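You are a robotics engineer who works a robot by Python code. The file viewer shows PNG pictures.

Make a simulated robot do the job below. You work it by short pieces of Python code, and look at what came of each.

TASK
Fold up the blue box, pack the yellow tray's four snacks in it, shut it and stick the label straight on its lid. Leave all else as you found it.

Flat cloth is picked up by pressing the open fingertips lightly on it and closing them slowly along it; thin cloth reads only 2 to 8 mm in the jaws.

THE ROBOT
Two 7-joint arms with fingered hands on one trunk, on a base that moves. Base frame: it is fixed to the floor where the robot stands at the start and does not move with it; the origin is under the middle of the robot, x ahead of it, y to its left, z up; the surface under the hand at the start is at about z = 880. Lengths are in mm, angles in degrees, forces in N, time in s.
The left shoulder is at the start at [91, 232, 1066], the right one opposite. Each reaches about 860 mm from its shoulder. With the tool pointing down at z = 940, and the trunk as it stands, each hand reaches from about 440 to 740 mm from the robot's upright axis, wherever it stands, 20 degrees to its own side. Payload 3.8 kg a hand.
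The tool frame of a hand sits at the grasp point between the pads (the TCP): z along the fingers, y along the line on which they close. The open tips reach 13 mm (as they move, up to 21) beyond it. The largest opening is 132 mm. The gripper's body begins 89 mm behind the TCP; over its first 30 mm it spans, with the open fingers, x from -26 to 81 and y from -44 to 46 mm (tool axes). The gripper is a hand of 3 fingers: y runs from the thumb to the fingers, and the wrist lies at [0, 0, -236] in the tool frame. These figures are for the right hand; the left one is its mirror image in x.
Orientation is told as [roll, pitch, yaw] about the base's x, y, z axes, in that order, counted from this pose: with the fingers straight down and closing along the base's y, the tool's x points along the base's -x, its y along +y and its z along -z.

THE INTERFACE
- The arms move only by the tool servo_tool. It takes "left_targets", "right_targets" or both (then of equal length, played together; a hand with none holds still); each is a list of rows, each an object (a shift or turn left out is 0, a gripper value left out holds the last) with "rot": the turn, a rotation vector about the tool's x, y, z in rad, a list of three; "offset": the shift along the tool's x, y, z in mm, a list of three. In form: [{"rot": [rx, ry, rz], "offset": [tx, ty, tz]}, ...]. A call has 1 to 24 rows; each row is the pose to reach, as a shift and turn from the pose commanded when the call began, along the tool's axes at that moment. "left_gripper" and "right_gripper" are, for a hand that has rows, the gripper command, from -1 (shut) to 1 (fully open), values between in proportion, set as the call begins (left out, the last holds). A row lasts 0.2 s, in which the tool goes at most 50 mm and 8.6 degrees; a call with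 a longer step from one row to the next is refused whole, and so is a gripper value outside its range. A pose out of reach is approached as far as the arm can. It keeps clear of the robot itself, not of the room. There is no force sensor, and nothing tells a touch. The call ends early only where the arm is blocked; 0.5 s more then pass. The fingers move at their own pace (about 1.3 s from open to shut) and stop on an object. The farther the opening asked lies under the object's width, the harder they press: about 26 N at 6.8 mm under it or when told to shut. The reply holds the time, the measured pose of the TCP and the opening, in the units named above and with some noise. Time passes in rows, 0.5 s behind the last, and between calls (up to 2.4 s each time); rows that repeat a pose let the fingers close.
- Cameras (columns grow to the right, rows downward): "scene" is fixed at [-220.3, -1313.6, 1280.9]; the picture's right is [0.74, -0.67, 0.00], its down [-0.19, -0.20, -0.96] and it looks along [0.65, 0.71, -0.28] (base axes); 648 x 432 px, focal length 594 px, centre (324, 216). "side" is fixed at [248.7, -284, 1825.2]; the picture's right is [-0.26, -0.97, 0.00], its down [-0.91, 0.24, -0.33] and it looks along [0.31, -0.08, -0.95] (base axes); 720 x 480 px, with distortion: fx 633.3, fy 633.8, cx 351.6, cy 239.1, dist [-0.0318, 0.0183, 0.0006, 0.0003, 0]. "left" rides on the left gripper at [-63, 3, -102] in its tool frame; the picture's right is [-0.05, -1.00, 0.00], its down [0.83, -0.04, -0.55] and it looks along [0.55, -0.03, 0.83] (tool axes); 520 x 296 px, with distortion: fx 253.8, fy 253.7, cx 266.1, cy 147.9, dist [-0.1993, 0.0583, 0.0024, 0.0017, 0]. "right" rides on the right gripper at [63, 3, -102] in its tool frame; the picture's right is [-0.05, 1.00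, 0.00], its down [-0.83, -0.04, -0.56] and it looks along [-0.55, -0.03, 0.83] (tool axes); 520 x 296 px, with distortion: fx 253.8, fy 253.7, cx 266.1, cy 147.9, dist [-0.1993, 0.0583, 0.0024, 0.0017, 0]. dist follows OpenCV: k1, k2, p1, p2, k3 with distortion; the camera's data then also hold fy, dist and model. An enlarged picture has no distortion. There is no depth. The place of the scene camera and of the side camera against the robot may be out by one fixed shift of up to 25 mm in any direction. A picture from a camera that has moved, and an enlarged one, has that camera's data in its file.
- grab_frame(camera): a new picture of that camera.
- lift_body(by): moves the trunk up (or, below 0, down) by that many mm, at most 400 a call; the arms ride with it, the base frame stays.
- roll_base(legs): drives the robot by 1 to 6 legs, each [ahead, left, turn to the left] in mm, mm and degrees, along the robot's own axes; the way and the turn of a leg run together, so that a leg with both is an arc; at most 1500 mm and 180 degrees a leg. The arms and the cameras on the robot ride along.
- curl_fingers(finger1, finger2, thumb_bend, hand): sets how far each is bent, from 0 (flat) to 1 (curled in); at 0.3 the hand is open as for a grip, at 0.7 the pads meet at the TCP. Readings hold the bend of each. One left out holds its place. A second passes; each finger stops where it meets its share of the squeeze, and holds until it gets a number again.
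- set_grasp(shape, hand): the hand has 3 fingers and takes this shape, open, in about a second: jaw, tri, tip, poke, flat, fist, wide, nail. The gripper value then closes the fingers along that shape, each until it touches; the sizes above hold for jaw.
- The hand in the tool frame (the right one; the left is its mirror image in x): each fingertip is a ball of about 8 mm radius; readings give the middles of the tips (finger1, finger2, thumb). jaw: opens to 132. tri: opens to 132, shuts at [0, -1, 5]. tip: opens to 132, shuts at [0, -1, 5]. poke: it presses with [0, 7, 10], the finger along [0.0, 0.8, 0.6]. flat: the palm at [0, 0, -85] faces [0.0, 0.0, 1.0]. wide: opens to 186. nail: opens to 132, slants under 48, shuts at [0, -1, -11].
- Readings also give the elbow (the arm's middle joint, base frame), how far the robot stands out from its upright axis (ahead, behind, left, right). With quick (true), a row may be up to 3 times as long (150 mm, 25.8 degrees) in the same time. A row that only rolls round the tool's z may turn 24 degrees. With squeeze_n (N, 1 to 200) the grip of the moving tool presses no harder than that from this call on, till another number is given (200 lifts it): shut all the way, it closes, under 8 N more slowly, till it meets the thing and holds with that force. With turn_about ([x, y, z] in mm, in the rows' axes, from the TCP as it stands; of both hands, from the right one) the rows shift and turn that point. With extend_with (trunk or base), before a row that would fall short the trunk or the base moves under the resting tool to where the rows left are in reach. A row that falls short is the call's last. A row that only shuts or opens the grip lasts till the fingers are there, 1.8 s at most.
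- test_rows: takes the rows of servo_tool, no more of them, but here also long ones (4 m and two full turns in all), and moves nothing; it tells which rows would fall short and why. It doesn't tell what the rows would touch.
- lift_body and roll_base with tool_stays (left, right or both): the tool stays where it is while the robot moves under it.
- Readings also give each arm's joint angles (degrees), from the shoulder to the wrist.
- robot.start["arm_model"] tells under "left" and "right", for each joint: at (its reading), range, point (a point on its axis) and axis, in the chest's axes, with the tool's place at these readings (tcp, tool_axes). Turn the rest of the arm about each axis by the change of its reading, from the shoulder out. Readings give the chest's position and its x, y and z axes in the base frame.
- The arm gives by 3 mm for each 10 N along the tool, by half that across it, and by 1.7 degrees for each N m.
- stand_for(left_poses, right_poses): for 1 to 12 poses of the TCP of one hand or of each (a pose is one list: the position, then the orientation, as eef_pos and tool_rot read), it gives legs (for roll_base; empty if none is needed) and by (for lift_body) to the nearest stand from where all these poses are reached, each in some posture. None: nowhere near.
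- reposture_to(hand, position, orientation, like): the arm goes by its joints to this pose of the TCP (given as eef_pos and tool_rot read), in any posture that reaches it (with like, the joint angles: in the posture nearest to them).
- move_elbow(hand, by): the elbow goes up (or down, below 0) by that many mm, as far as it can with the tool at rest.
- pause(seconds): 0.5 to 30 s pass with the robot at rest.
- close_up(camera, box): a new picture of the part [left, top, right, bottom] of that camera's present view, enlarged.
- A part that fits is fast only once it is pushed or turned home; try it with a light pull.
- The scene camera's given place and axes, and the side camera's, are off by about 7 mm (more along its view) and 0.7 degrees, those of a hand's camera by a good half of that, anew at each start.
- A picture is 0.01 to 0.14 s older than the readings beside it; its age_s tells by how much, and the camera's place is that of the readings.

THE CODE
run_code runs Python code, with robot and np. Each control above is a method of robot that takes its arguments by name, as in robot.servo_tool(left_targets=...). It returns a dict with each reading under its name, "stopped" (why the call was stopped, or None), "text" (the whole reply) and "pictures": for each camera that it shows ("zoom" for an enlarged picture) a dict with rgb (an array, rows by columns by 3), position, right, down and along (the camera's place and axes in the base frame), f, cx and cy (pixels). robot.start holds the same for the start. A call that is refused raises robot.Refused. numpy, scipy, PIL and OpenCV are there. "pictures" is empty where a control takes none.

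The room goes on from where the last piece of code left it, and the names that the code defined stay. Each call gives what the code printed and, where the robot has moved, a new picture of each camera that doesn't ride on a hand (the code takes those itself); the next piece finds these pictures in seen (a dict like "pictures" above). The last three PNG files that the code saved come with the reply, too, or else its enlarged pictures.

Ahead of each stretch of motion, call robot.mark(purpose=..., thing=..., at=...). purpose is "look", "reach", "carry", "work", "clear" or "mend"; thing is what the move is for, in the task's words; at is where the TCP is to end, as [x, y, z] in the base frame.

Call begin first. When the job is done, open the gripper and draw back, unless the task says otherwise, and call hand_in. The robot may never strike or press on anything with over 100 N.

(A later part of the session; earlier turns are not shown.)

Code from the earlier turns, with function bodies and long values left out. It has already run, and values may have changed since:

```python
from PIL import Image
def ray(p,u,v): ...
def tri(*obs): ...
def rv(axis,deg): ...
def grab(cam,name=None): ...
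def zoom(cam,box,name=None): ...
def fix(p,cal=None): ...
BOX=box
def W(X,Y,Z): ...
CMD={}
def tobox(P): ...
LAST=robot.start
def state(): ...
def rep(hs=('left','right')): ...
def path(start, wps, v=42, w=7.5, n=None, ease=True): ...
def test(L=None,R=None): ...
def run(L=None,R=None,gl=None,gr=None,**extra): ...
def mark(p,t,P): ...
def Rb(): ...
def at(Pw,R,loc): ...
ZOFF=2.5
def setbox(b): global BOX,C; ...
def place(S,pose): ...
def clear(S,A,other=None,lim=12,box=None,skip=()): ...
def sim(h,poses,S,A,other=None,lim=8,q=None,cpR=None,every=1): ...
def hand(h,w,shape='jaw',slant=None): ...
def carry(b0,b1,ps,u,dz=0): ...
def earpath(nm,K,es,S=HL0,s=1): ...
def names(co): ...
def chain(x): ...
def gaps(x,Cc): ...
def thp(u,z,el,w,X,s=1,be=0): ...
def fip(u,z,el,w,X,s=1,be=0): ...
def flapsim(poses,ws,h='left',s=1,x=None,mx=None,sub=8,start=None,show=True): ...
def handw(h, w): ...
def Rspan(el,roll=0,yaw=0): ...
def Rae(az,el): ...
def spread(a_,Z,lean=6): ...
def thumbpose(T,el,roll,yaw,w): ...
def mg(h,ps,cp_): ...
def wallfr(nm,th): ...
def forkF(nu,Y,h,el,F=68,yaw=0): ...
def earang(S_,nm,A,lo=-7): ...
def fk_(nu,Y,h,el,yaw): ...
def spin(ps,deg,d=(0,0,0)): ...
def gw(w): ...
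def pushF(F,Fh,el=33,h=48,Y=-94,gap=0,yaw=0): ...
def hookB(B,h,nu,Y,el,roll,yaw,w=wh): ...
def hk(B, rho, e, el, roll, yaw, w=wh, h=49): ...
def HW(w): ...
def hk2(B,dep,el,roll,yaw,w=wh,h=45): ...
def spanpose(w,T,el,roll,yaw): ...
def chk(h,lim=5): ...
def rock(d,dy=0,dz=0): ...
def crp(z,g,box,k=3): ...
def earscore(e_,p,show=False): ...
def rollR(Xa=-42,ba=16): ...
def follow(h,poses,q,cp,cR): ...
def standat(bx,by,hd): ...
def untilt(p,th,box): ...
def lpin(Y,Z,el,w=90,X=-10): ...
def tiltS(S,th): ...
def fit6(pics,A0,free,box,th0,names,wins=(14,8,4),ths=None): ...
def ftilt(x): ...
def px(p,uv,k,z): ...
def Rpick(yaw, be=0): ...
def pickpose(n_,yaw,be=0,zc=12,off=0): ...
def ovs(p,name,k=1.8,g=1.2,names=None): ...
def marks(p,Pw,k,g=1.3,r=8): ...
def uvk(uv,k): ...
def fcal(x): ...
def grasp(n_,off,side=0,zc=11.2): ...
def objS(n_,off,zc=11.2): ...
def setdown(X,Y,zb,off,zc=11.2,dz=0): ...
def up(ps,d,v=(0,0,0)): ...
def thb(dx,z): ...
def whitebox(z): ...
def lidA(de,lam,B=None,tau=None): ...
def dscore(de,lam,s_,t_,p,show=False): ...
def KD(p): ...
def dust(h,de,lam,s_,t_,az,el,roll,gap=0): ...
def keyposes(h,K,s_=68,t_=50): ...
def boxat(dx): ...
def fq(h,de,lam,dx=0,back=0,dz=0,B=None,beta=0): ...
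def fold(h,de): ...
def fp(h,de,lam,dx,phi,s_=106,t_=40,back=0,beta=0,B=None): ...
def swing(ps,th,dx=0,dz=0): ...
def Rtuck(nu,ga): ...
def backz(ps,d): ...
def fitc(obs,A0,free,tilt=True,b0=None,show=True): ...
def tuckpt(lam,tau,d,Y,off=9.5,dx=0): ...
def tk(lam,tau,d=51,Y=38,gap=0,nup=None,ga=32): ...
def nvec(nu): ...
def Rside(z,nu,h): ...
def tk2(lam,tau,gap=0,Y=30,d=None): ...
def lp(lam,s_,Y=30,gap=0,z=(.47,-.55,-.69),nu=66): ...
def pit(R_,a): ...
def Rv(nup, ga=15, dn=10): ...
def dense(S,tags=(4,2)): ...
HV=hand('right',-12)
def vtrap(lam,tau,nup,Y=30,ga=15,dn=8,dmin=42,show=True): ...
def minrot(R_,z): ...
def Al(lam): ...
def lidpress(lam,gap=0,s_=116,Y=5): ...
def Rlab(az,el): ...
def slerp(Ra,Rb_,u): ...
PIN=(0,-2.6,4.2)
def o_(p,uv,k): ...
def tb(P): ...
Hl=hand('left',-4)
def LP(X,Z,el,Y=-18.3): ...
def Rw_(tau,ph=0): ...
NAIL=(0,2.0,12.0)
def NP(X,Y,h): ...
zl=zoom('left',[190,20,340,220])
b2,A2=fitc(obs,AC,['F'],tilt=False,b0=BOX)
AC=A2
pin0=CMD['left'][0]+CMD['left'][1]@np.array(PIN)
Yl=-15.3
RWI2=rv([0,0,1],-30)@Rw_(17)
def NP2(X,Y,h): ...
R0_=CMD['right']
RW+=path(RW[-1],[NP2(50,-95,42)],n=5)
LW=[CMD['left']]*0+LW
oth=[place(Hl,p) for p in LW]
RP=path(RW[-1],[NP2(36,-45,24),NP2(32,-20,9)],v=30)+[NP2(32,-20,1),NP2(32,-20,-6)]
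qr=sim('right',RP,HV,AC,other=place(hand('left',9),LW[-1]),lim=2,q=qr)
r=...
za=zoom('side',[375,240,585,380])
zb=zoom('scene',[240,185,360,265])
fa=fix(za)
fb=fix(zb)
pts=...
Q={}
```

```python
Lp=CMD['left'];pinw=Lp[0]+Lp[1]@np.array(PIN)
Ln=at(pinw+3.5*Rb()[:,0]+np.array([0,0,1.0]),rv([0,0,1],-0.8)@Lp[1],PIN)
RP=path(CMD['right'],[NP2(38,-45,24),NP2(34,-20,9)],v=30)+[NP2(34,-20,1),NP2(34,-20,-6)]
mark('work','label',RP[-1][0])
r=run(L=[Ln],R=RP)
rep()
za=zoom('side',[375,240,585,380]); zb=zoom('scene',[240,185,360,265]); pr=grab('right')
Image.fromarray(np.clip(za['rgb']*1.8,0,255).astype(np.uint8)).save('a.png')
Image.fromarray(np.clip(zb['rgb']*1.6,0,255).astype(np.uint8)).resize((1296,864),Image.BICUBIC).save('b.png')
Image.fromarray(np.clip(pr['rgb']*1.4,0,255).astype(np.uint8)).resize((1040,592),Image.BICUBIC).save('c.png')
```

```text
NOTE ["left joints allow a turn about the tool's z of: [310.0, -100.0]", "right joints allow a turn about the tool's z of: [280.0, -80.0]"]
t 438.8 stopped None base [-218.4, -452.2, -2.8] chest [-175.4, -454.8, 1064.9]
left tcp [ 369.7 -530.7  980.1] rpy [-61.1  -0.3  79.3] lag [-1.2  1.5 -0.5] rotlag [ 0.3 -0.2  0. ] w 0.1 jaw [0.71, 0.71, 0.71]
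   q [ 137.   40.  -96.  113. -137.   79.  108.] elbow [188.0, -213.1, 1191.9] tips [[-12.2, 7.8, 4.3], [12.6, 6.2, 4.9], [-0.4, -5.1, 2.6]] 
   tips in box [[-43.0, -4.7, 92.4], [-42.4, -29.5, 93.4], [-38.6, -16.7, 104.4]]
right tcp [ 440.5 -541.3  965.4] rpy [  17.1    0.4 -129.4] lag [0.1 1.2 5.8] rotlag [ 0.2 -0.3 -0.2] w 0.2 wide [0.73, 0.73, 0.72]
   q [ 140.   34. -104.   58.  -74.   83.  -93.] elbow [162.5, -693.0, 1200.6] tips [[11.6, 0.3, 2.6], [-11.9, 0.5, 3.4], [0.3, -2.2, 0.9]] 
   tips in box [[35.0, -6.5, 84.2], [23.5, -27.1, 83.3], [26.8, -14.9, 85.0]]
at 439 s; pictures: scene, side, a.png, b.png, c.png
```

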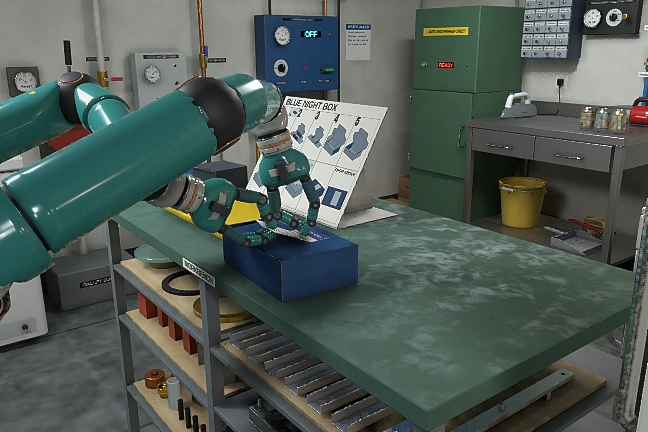

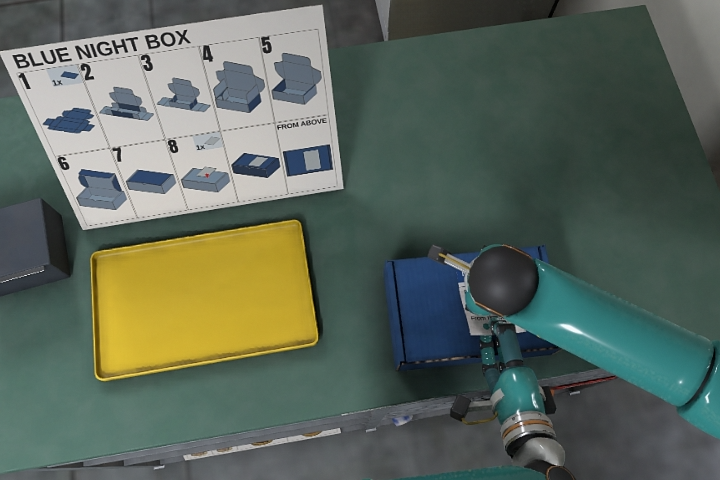

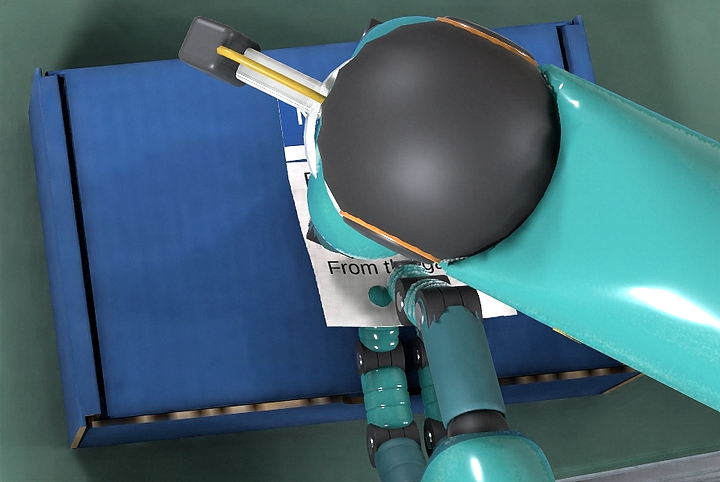

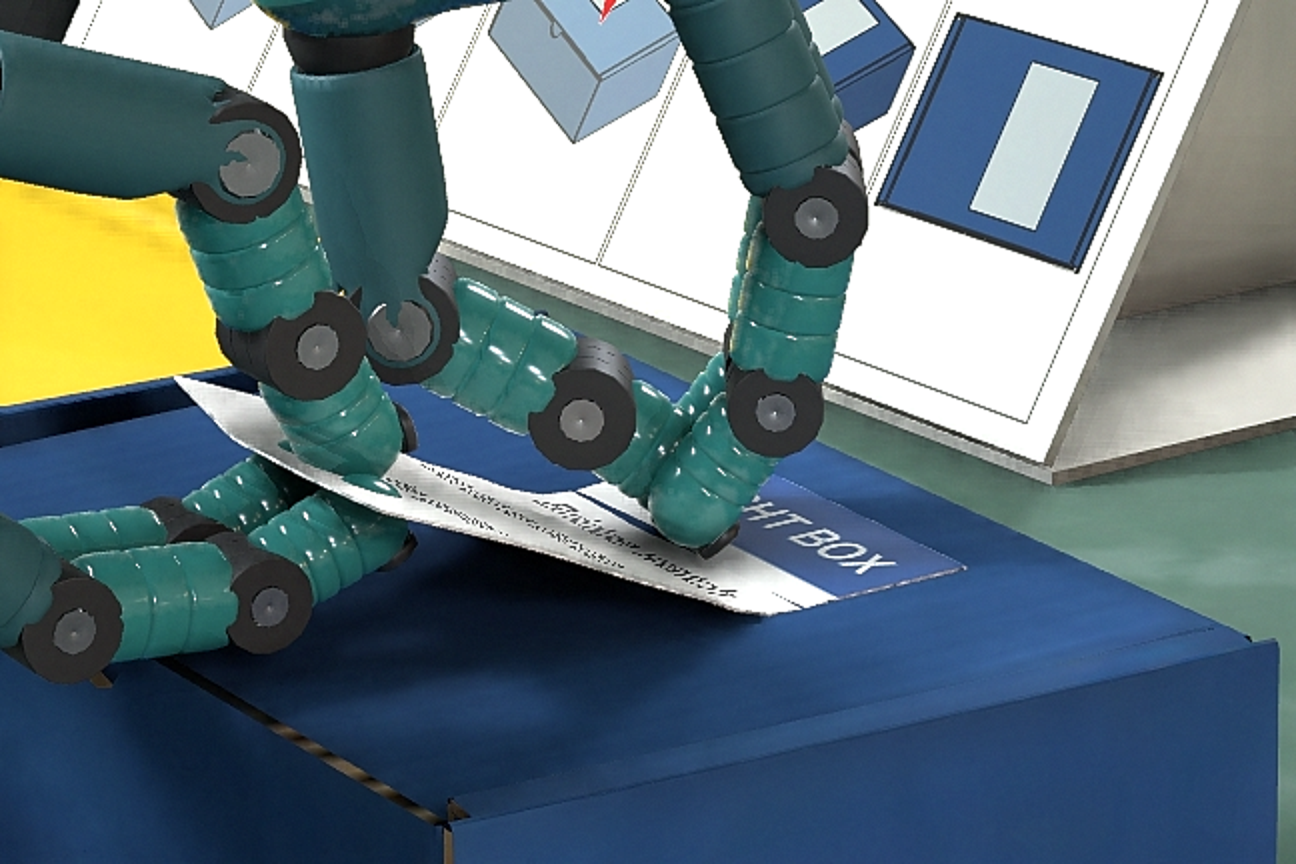

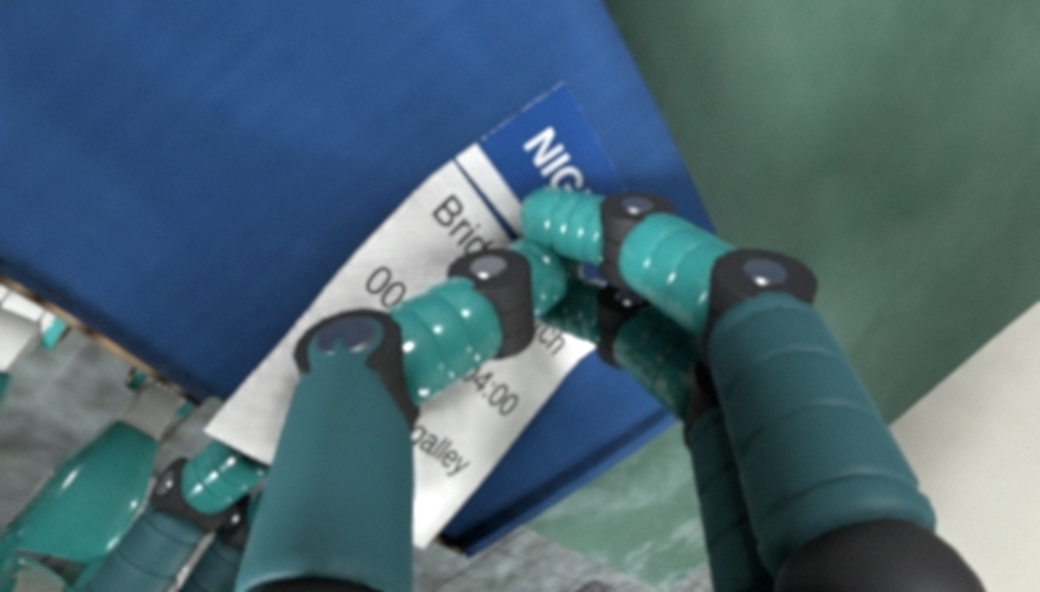

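```python
def look3():
    global za,zb,zl
    za=zoom('side',[375,240,585,380]); zb=zoom('scene',[238,205,328,265]); zl=zoom('left',[170,20,340,220])
    Image.fromarray(np.clip(za['rgb']*1.8,0,255).astype(np.uint8)).save('a.png')
    Image.fromarray(np.clip(zb['rgb']*1.6,0,255).astype(np.uint8)).resize((1296,864),Image.BICUBIC).save('b.png')
    Image.fromarray(np.clip(zl['rgb']*1.2,0,255).astype(np.uint8)).resize((1040,590),Image.BICUBIC).save('c.png')
mark('clear','label',CMD['left'][0]-40*Rb()[:,0])
t0=LAST['t']; r=run(L=[CMD['left']],gl=13); print('took',LAST['t']-t0)
rep(); look3()
```

```text
NOTE ["left joints allow a turn about the tool's z of: [310.0, -100.0]"]
took 1.3000000000000114
t 440.1 stopped None base [-218.4, -452.2, -2.8] chest [-175.3, -454.8, 1064.8]
left tcp [ 371.6 -530.   980.8] rpy [-61.3   0.   79.4] lag [0.7 2.2 0.2] rotlag [-0.1 -0.3  0.1] w 13.3 jaw [0.66, 0.68, 0.66]
   q [ 137.   40.  -96.  113. -137.   79.  108.] elbow [183.9, -211.1, 1193.3] tips [[-12.3, 14.0, 5.4], [12.3, 13.4, 3.5], [-0.6, -15.1, 4.6]] 
   tips in box [[-43.3, -3.6, 87.0], [-45.3, -28.1, 88.5], [-30.3, -15.6, 113.0]]
right tcp [ 440.5 -541.3  965.3] rpy [  16.9    0.4 -129.4] lag [0.1 1.2 5.7] rotlag [ 0.4 -0.2 -0.2] w 0.2 wide [0.74, 0.74, 0.73]
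   q [ 140.   34. -104.   58.  -74.   83.  -93.] elbow [162.5, -693.0, 1200.6] tips [[11.6, 0.3, 2.6], [-11.9, 0.5, 3.4], [0.3, -2.2, 0.9]] 
   tips in box [[35.0, -6.5, 84.1], [23.5, -27.1, 83.2], [26.8, -14.9, 84.9]]
at 440 s; pictures: scene, side, a.png, b.png, c.png
```

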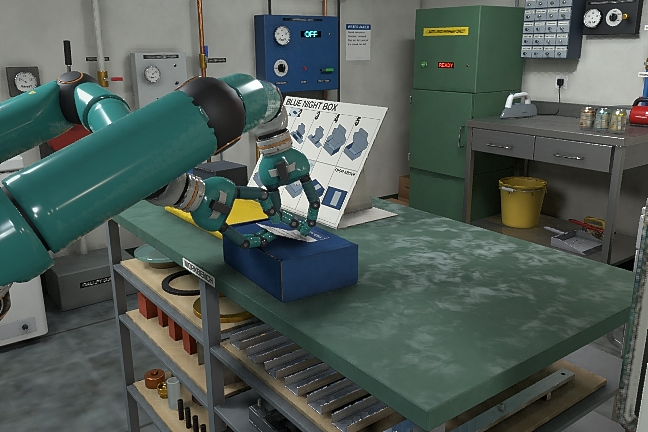

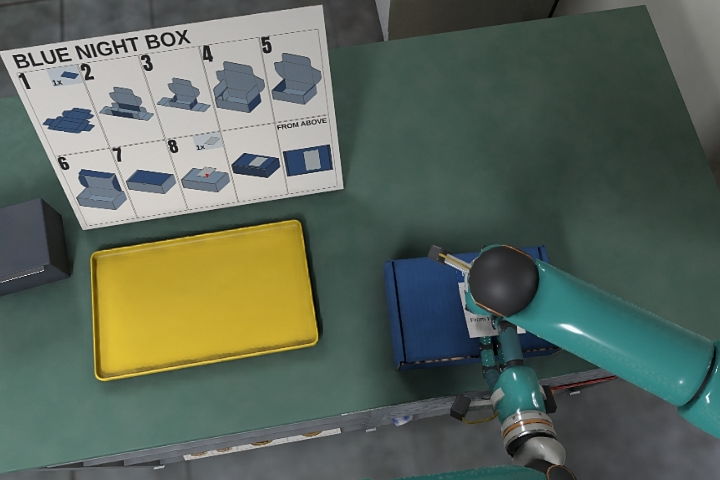

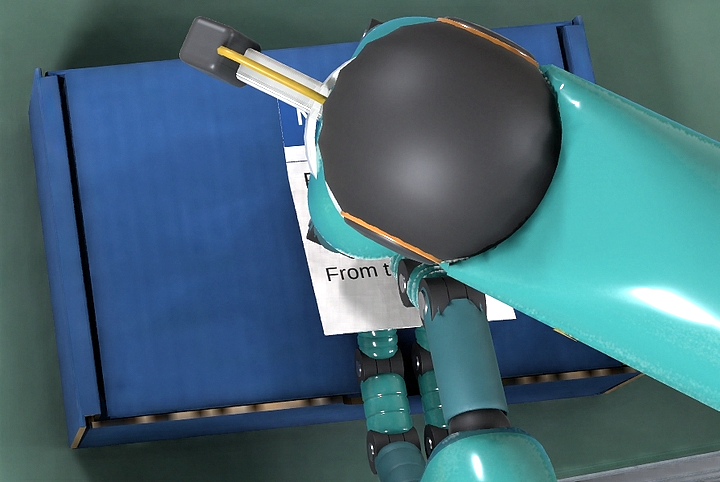

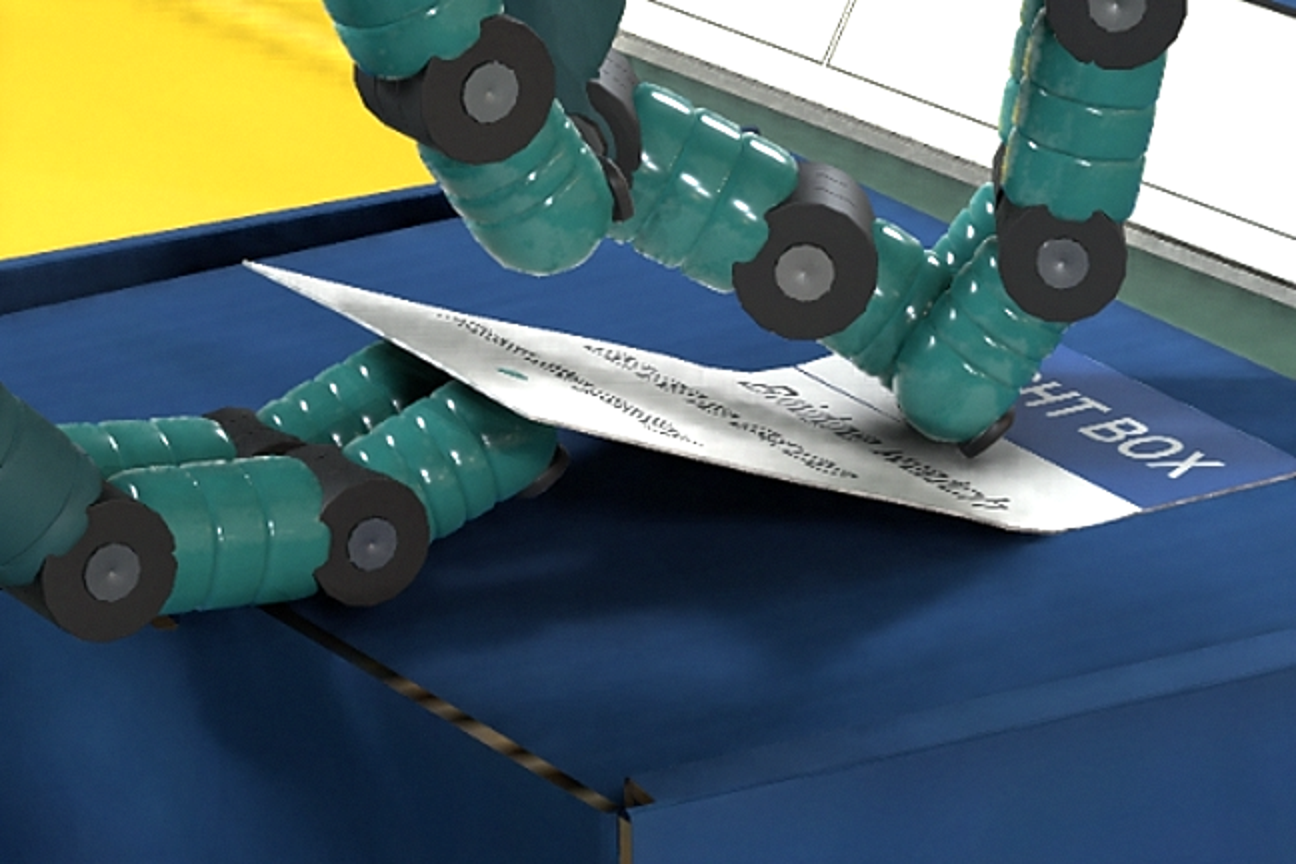

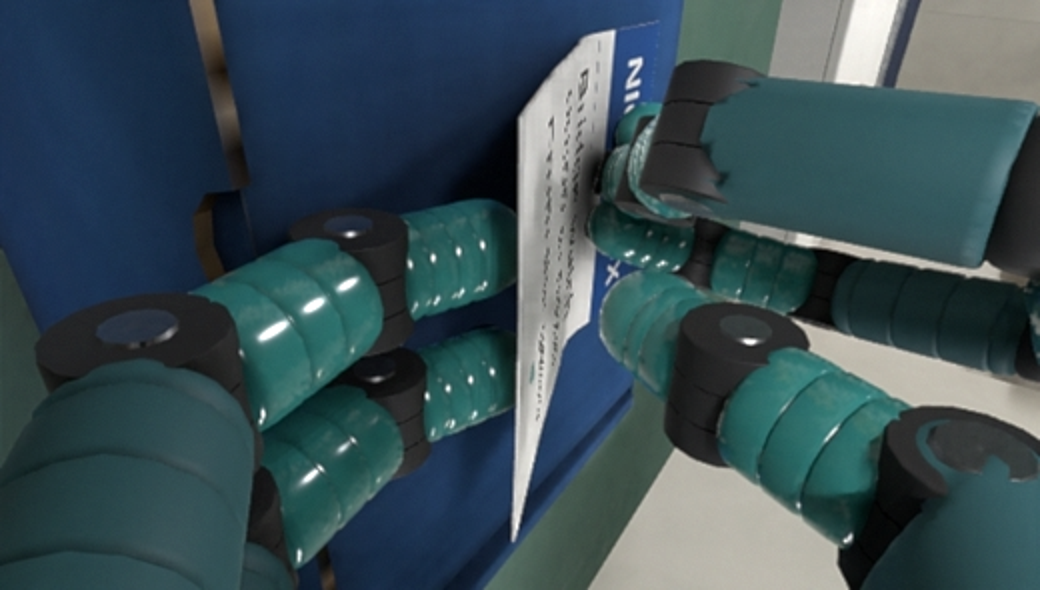

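```python
L0=CMD['left'];bx=Rb()[:,0]
r=run(L=[up(L0,1,-3*bx),up(L0,1.5,-8*bx)])
rep(); look3()
```

```text
NOTE ["left joints allow a turn about the tool's z of: [310.0, -100.0]"]
t 441.0 stopped None base [-218.4, -452.2, -2.8] chest [-174.9, -454.7, 1063.5]
left tcp [ 365.8 -529.6  983. ] rpy [-61.4   0.   79.5] lag [2.8 1.3 0.9] rotlag [-0.1 -0.4  0.2] w 13.1 jaw [0.65, 0.65, 0.66]
   q [ 138.   40.  -97.  114. -136.   79.  109.] elbow [180.0, -211.0, 1196.2] tips [[-11.9, 14.6, 5.0], [12.3, 15.0, 6.5], [-0.6, -15.1, 4.6]] 
   tips in box [[-49.7, -4.5, 88.9], [-49.1, -28.7, 87.8], [-36.1, -16.1, 115.2]]
right tcp [ 440.4 -541.3  965.2] rpy [  16.9    0.4 -129.4] lag [0.  1.2 5.6] rotlag [ 0.4 -0.2 -0.2] w 0.2 wide [0.74, 0.74, 0.73]
   q [ 141.   33. -106.   58.  -72.   82.  -94.] elbow [159.9, -692.6, 1205.1] tips [[11.6, 0.3, 2.6], [-11.9, 0.5, 3.4], [0.3, -2.2, 0.9]] 
   tips in box [[34.9, -6.5, 84.0], [23.4, -27.1, 83.1], [26.7, -14.9, 84.8]]
at 441 s; pictures: scene, side, a.png, b.png, c.png
```

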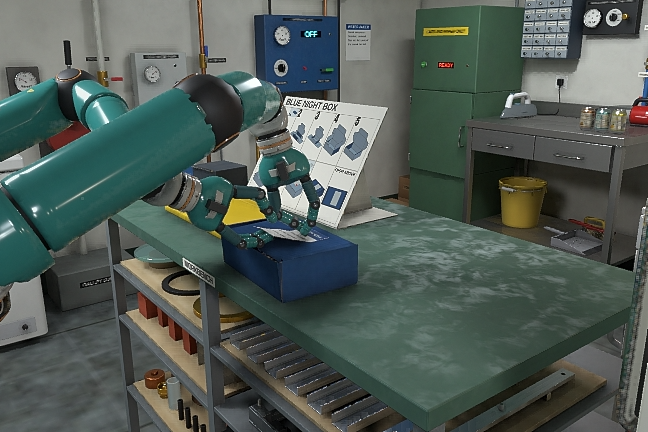

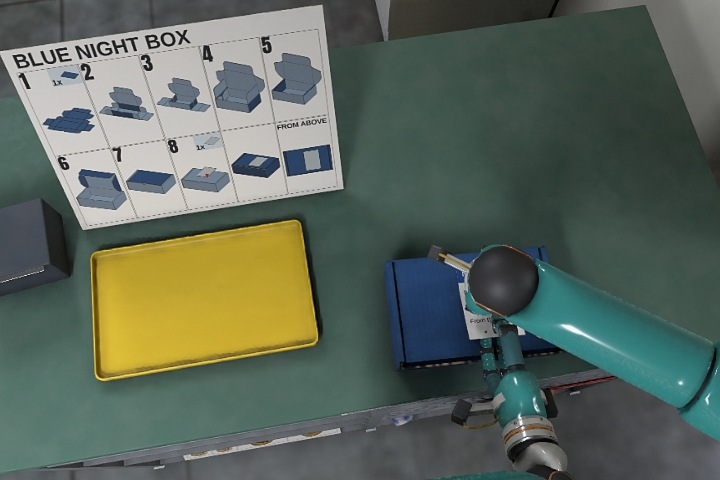

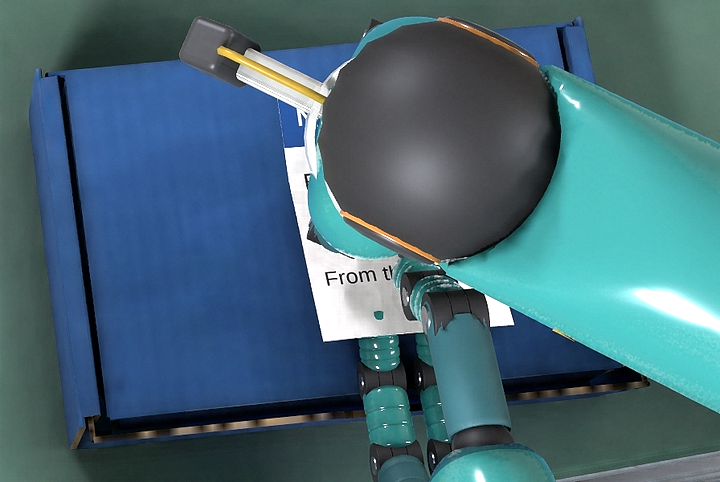

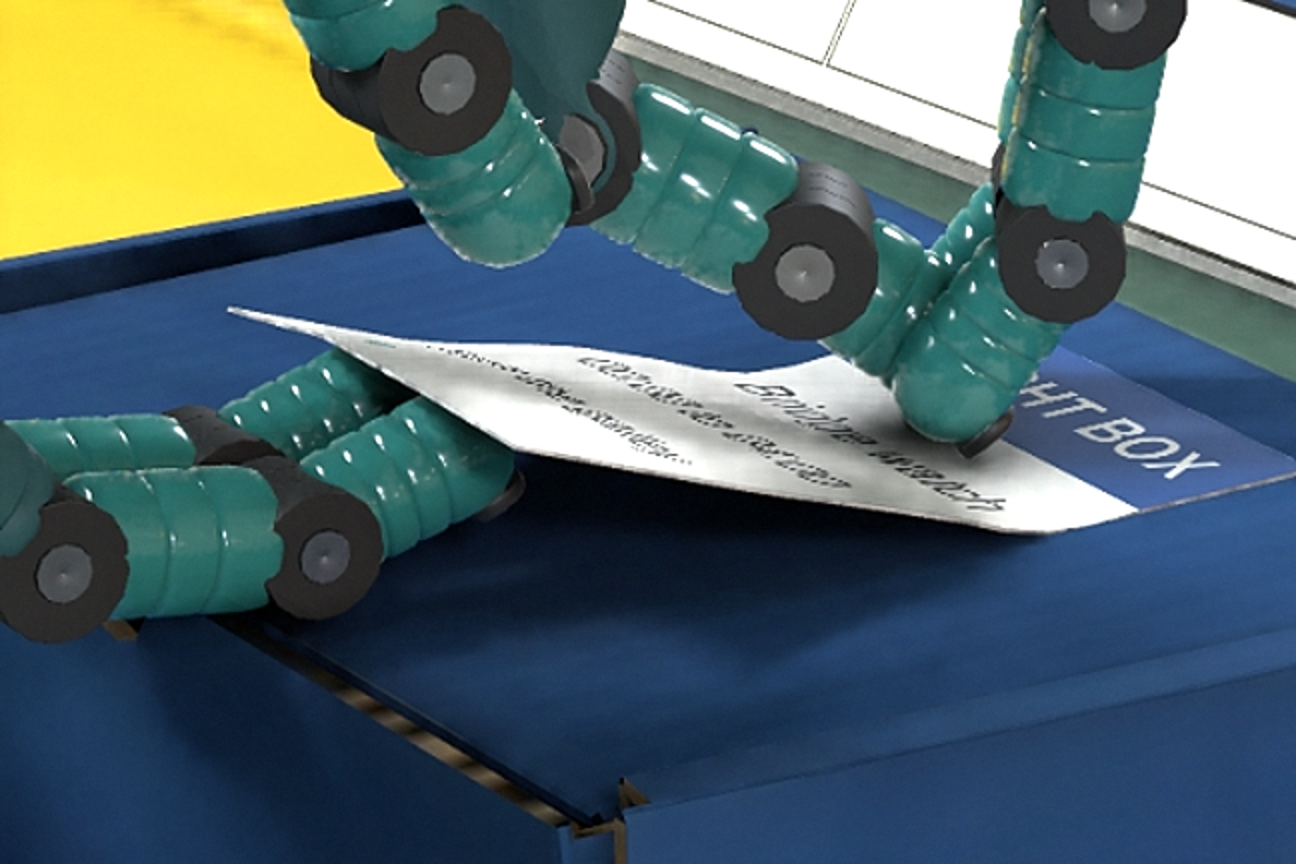

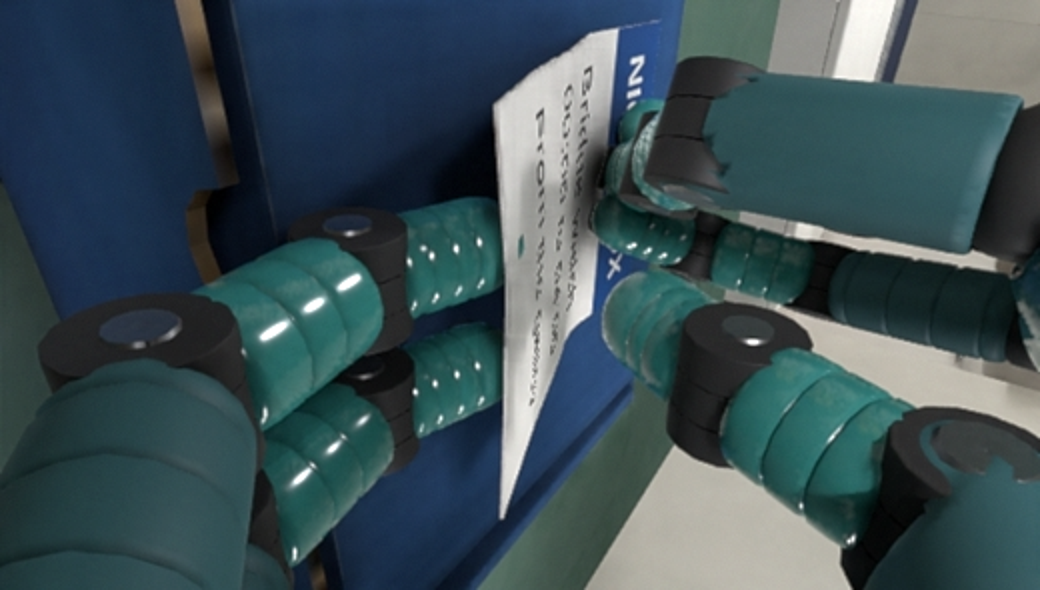

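```python
fb=fix(zb);fa=fix(za)
def onY(p,uv,k,Y):
    o,d=ray(p,(uv[0]+.5)/k-.5,(uv[1]+.5)/k-.5);ob=tobox(o-[0,0,ZOFF]);db=d@rv([0,0,1],BOX['yaw']);return (ob+db*(Y-ob[1])/db[1]).round(1)
print('left',[onY(fb,u,2,18).tolist() for u in ((229,308),(400,337),(490,343),(575,347),(670,365),(750,371),(830,353))])
print('right',[onY(fb,u,2,-58).tolist() for u in ((518,451),(620,469),(720,486),(850,504),(1030,533),(1140,512),(1290,474))])
print('NL',tb(tri(o_(fa,(323,342),1),o_(fb,(229,308),2))[0]),'NR',tb(tri(o_(fa,(514,325),1),o_(fb,(518,451),2))[0]))
print('F corner',onY(fb,(562,828),2,-113),'lid corner',onY(fb,(597,818),2,-105))
A3={**AC,'F':84,'lid':AC['lid']+1.3}
S=state()
for dz,dx in ((0,0),(4,0),(6,-3),(8,-10),(10,-25),(10,-40)):
    print(dz,dx,clear(place(hand('left',13),up(S['left'],dz,dx*bx)),A3,lim=12,skip=('tuck','eFL','eFR')))
```

```text
left [[-55.7, 18.0, 93.8], [-32.2, 18.0, 86.0], [-19.5, 18.0, 83.0], [-7.4, 18.0, 80.3], [6.3, 18.0, 75.5], [18.1, 18.0, 72.6], [30.0, 18.0, 72.9]]
right [[-56.5, -58.0, 95.9], [-43.1, -58.0, 91.2], [-29.7, -58.0, 86.7], [-11.9, -58.0, 81.1], [13.3, -58.0, 72.7], [29.1, -58.0, 72.4], [51.1, -58.0, 73.2]]
NL [-55.2  19.3  93.4] NR [-56.3 -56.7  95.4]
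F corner [ -81.8 -113.    71.7] lid corner [ -73.  -105.    68.5]
0 0 F:fing 5.1, lid:f1 11.0, lid:fing 7.0
4 0 F:fing 9.1, lid:fing 11.0
6 -3 F:fing 10.7
8 -10 
10 -25 
10 -40
at 441 s; pictures: none, as the robot has not moved
```

```python
L0=CMD['left']
r=run(L=[up(L0,4,-1*bx),up(L0,7,-6*bx),up(L0,7.5,-12*bx),up(L0,7.5,-17*bx)])
rep(); look3()
```

```text
NOTE ["left joints allow a turn about the tool's z of: [300.0, -100.0]"]
t 442.3 stopped None base [-218.4, -452.2, -2.8] chest [-174.7, -454.7, 1063.4]
left tcp [ 348.1 -528.3  988.5] rpy [-61.3  -0.1  79.3] lag [ 1.9 -0.1 -1.1] rotlag [ 0.  -0.3  0. ] w 13.0 jaw [0.66, 0.66, 0.66]
   q [ 139.   40.  -96.  117. -135.   82.  110.] elbow [181.5, -208.3, 1201.5] tips [[-11.9, 14.7, 4.5], [12.3, 15.0, 6.5], [-0.6, -15.1, 4.6]] 
   tips in box [[-67.9, -6.0, 94.6], [-66.9, -30.2, 93.3], [-53.8, -17.7, 120.7]]
right tcp [ 440.3 -539.3  965.5] rpy [  16.9    0.4 -129.3] lag [-0.1  3.2  5.9] rotlag [ 0.4 -0.2 -0.1] w 0.2 wide [0.74, 0.74, 0.73]
   q [ 141.   33. -106.   58.  -72.   82.  -94.] elbow [159.9, -692.6, 1205.1] tips [[11.3, -1.3, 2.7], [-11.9, 0.5, 3.4], [0.3, -2.2, 0.9]] 
   tips in box [[33.0, -4.1, 83.7], [23.0, -25.1, 83.4], [26.3, -12.9, 85.1]]
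at 442 s; pictures: scene, side, a.png, b.png, c.png
```

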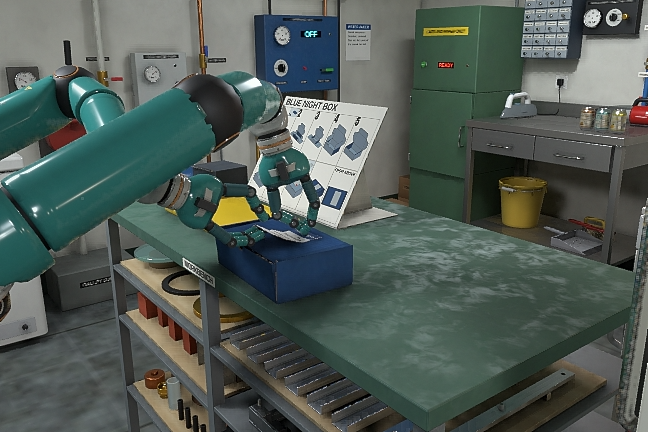

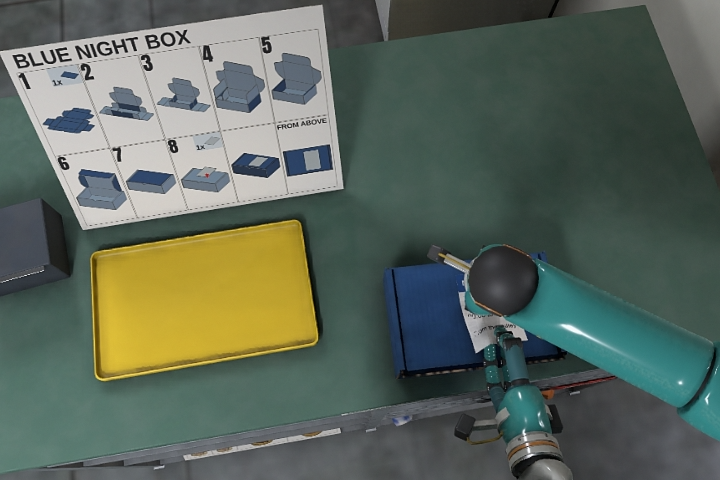

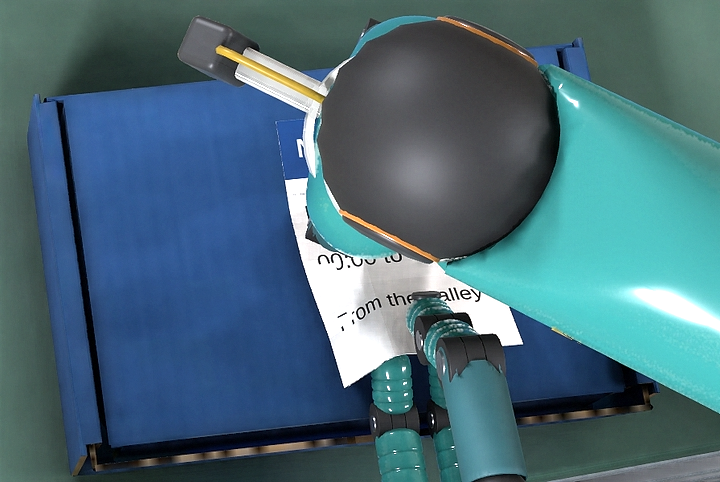

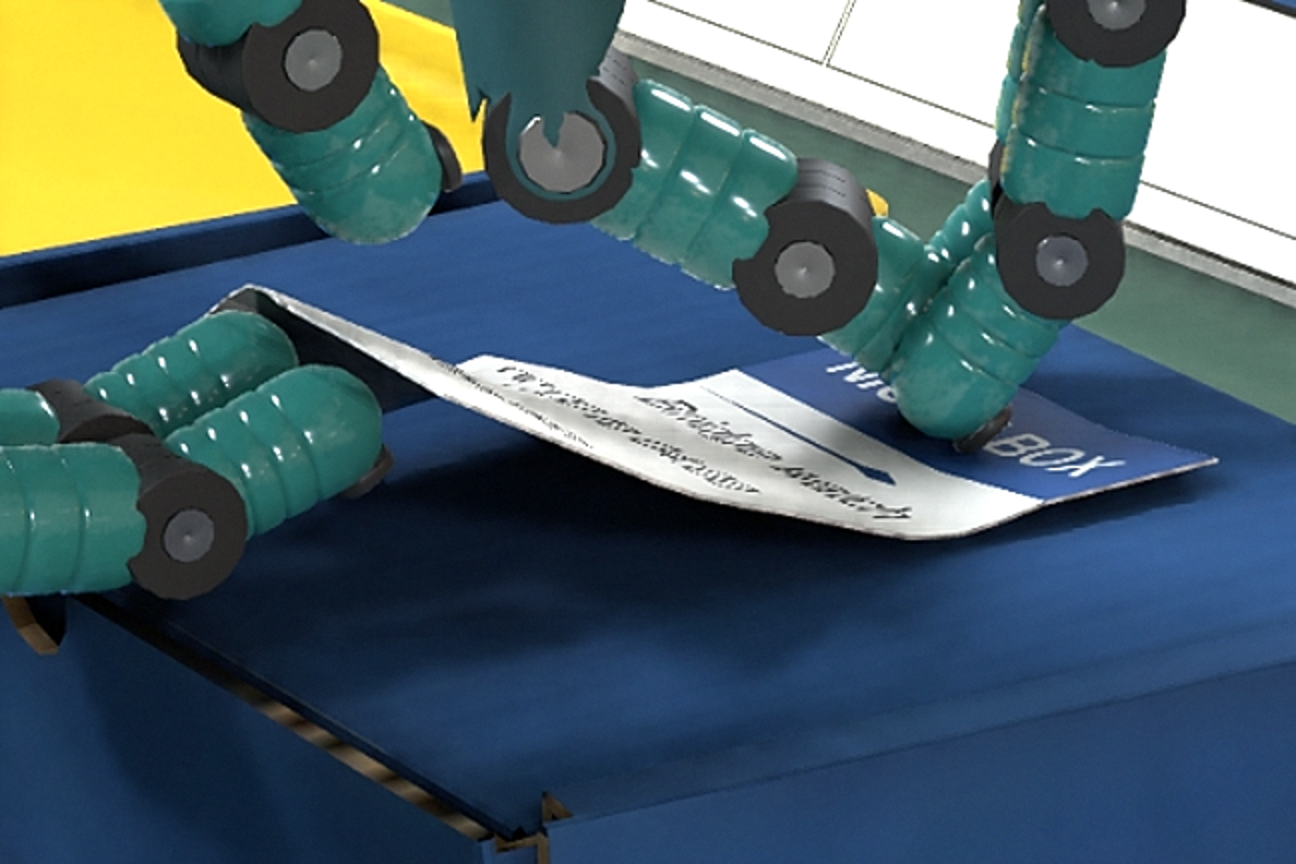

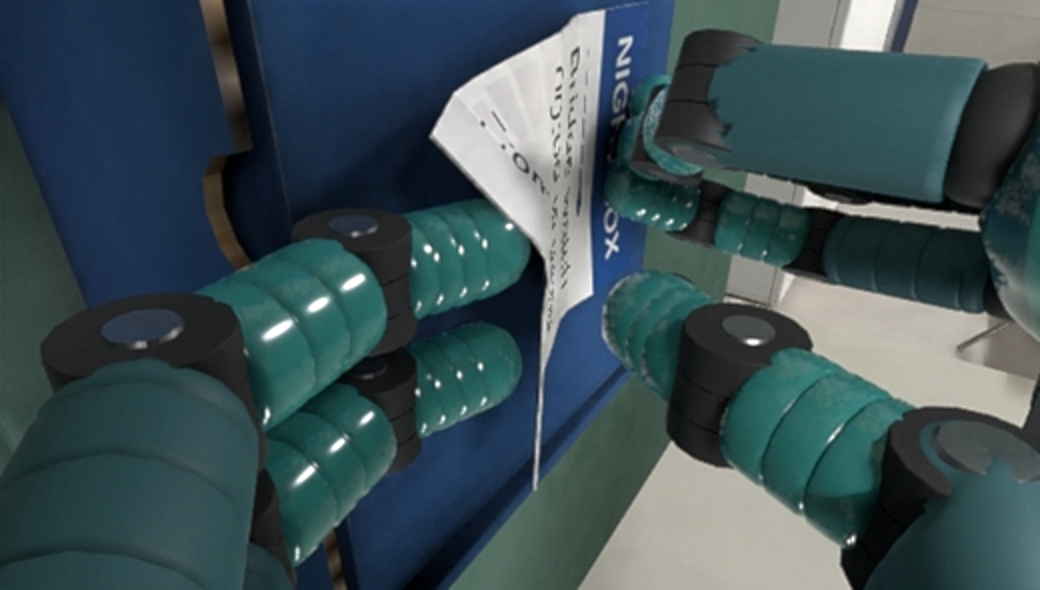

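```python
zl=zoom('left',[225,70,315,170]); zb2=zoom('scene',[240,218,276,242]); za2=zoom('side',[465,320,535,366]); pr=grab('right')
A_=Image.fromarray(np.clip(zl['rgb']*1.3,0,255).astype(np.uint8)).resize((1560,885),Image.BICUBIC);A_.save('a.png')
Image.fromarray(np.clip(zb2['rgb']*1.7,0,255).astype(np.uint8)).resize((1296,864),Image.BICUBIC).save('b.png')
I1=Image.fromarray(np.clip(za2['rgb']*1.3,0,255).astype(np.uint8)); I2=Image.fromarray(np.clip(pr['rgb']*1.4,0,255).astype(np.uint8)).resize((847,482),Image.BICUBIC)
I=Image.new('RGB',(1567,482));I.paste(I1,(0,0));I.paste(I2,(720,0));I.save('c.png')
```

```text
at 442 s; pictures: a.png, b.png, c.png
```

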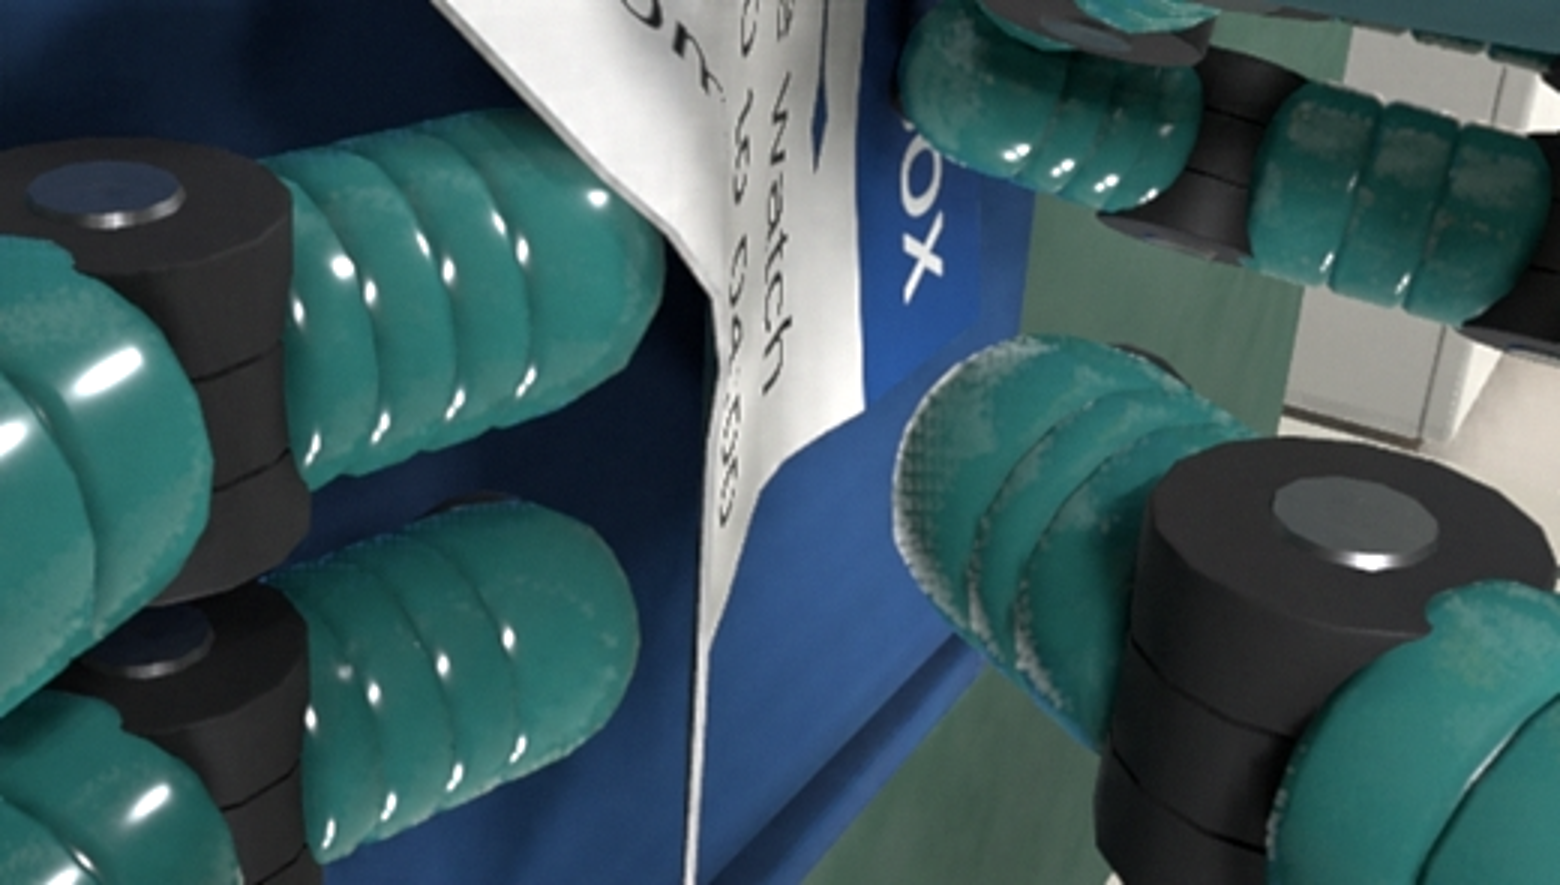

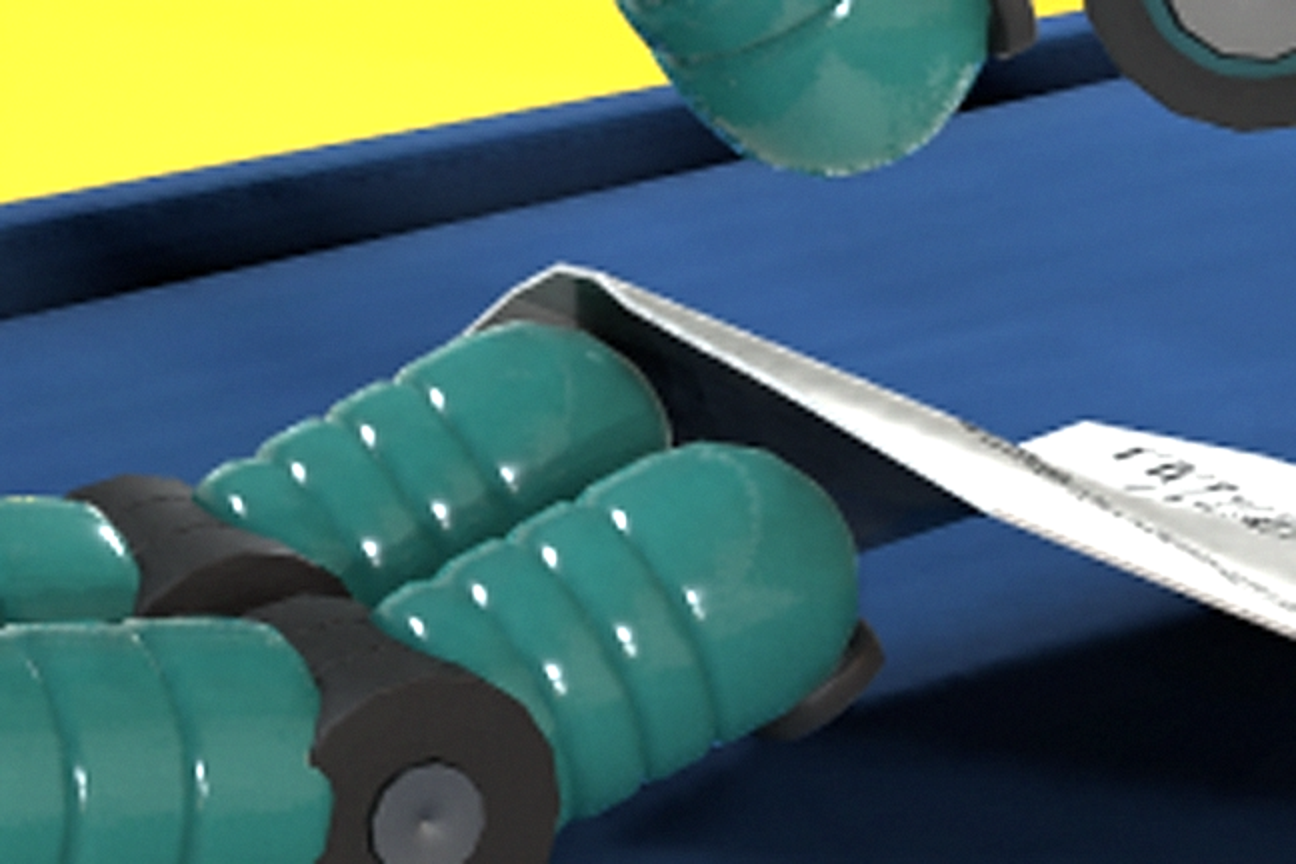

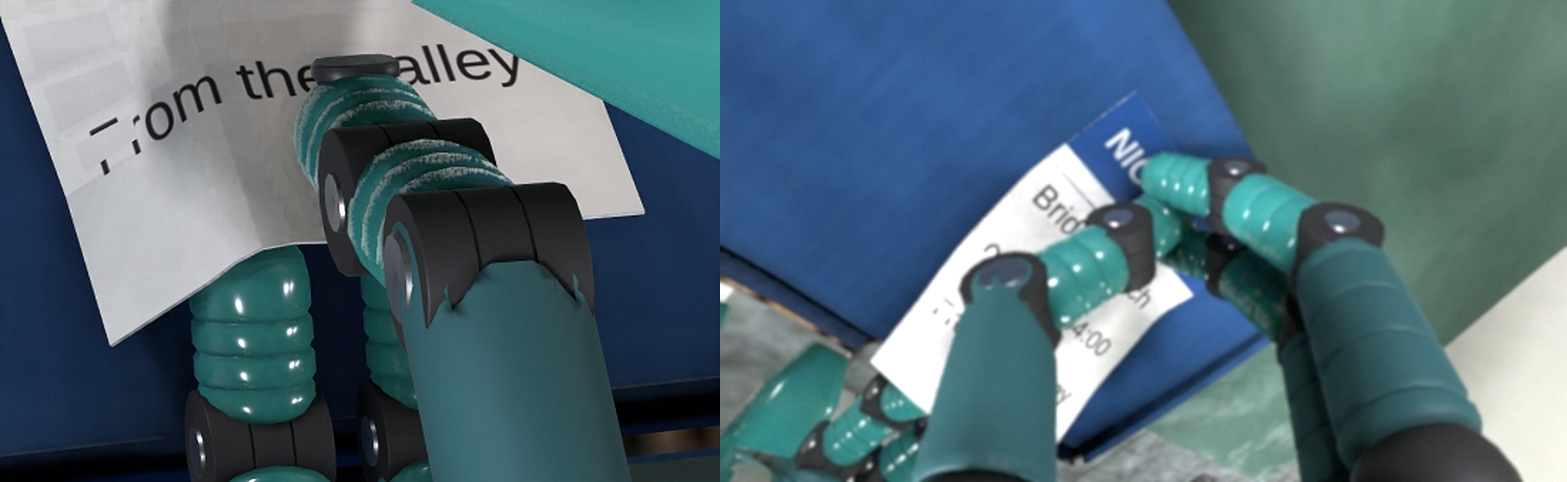

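```python
zl3=zoom('left',[170,20,340,220]); zs3=zoom('side',[375,250,585,390]); zb3=zoom('scene',[215,205,375,310])
fl=fix(zl3);fa2=fix(za2);fb2=fix(zb2);fa=fix(za);fb=fix(zb);fr=fix(pr)
def tri2(*o): 
    # hand cameras sit in the arm frame: raise them by ZOFF
    oo=[]
    for p,u,v in o:
        if p['cam'] in('left','right'): p={**p,'position':np.array(p['position'])+[0,0,ZOFF]}
        oo.append((p,u,v))
    c_=tri(*oo);return tb(c_[0]),np.round(c_[1],1)
print('NL corner',tri2(o_(fa2,(111,346),1),o_(fl,(430,135),2)))
print('ridge',tri2(o_(fa2,(263,248),1),o_(fl,(543,262),2),o_(fb2,(562,265),2)))
print('NR corner',tri2(o_(fa2,(644,214),1),o_(fl,(537,490),2)))
print('left kink',tri2(o_(fa2,(72,190),1),o_(fl,(456,92),2)))
print('FR',onY(fb,(1218,460),2,-56),'BR',onY(fb,(1045,499),2,-56),'BL',tri2(o_(fa,(286,180),1),o_(fb,(738,369),2)),'FL',tb(px(fa,(276,121),1,879+2.5+73.6)))
S=state();print(tobox(S['left_w']).round(1))
Image.fromarray(np.clip(zs3['rgb']*1.8,0,255).astype(np.uint8)).resize((1440,964),Image.BICUBIC).save('a.png')
Image.fromarray(np.clip(zb3['rgb']*1.8,0,255).astype(np.uint8)).resize((1296,864),Image.BICUBIC).save('b.png')
zl4=zoom('left',[200,20,330,150]);Image.fromarray(np.clip(zl4['rgb']*1.1,0,255).astype(np.uint8)).resize((1560,885),Image.BICUBIC).save('c.png')
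```

```text
NL corner (array([-73.6,  13.8,  89.5]), array([0.6, 0.6]))
ridge (array([-64.8,  -5.5, 104.1]), array([0.4, 0.1, 0.4]))
NR corner (array([-65.9, -55.4, 104.7]), array([0.1, 0.1]))
left kink (array([-50.8,  13.5,  77.6]), array([1.1, 1.1]))
FR [ 41.8 -56.   76.2] BR [ 16.7 -56.   75.8] BL (array([16.6, 19.2, 72.7]), array([0.4, 0.4])) FL [41.5 19.7 73.7]
[[-67.9  -6.   94.6]
 [-66.9 -30.2  93.3]
 [-53.8 -17.7 120.7]]
at 442 s; pictures: a.png, b.png, c.png
```

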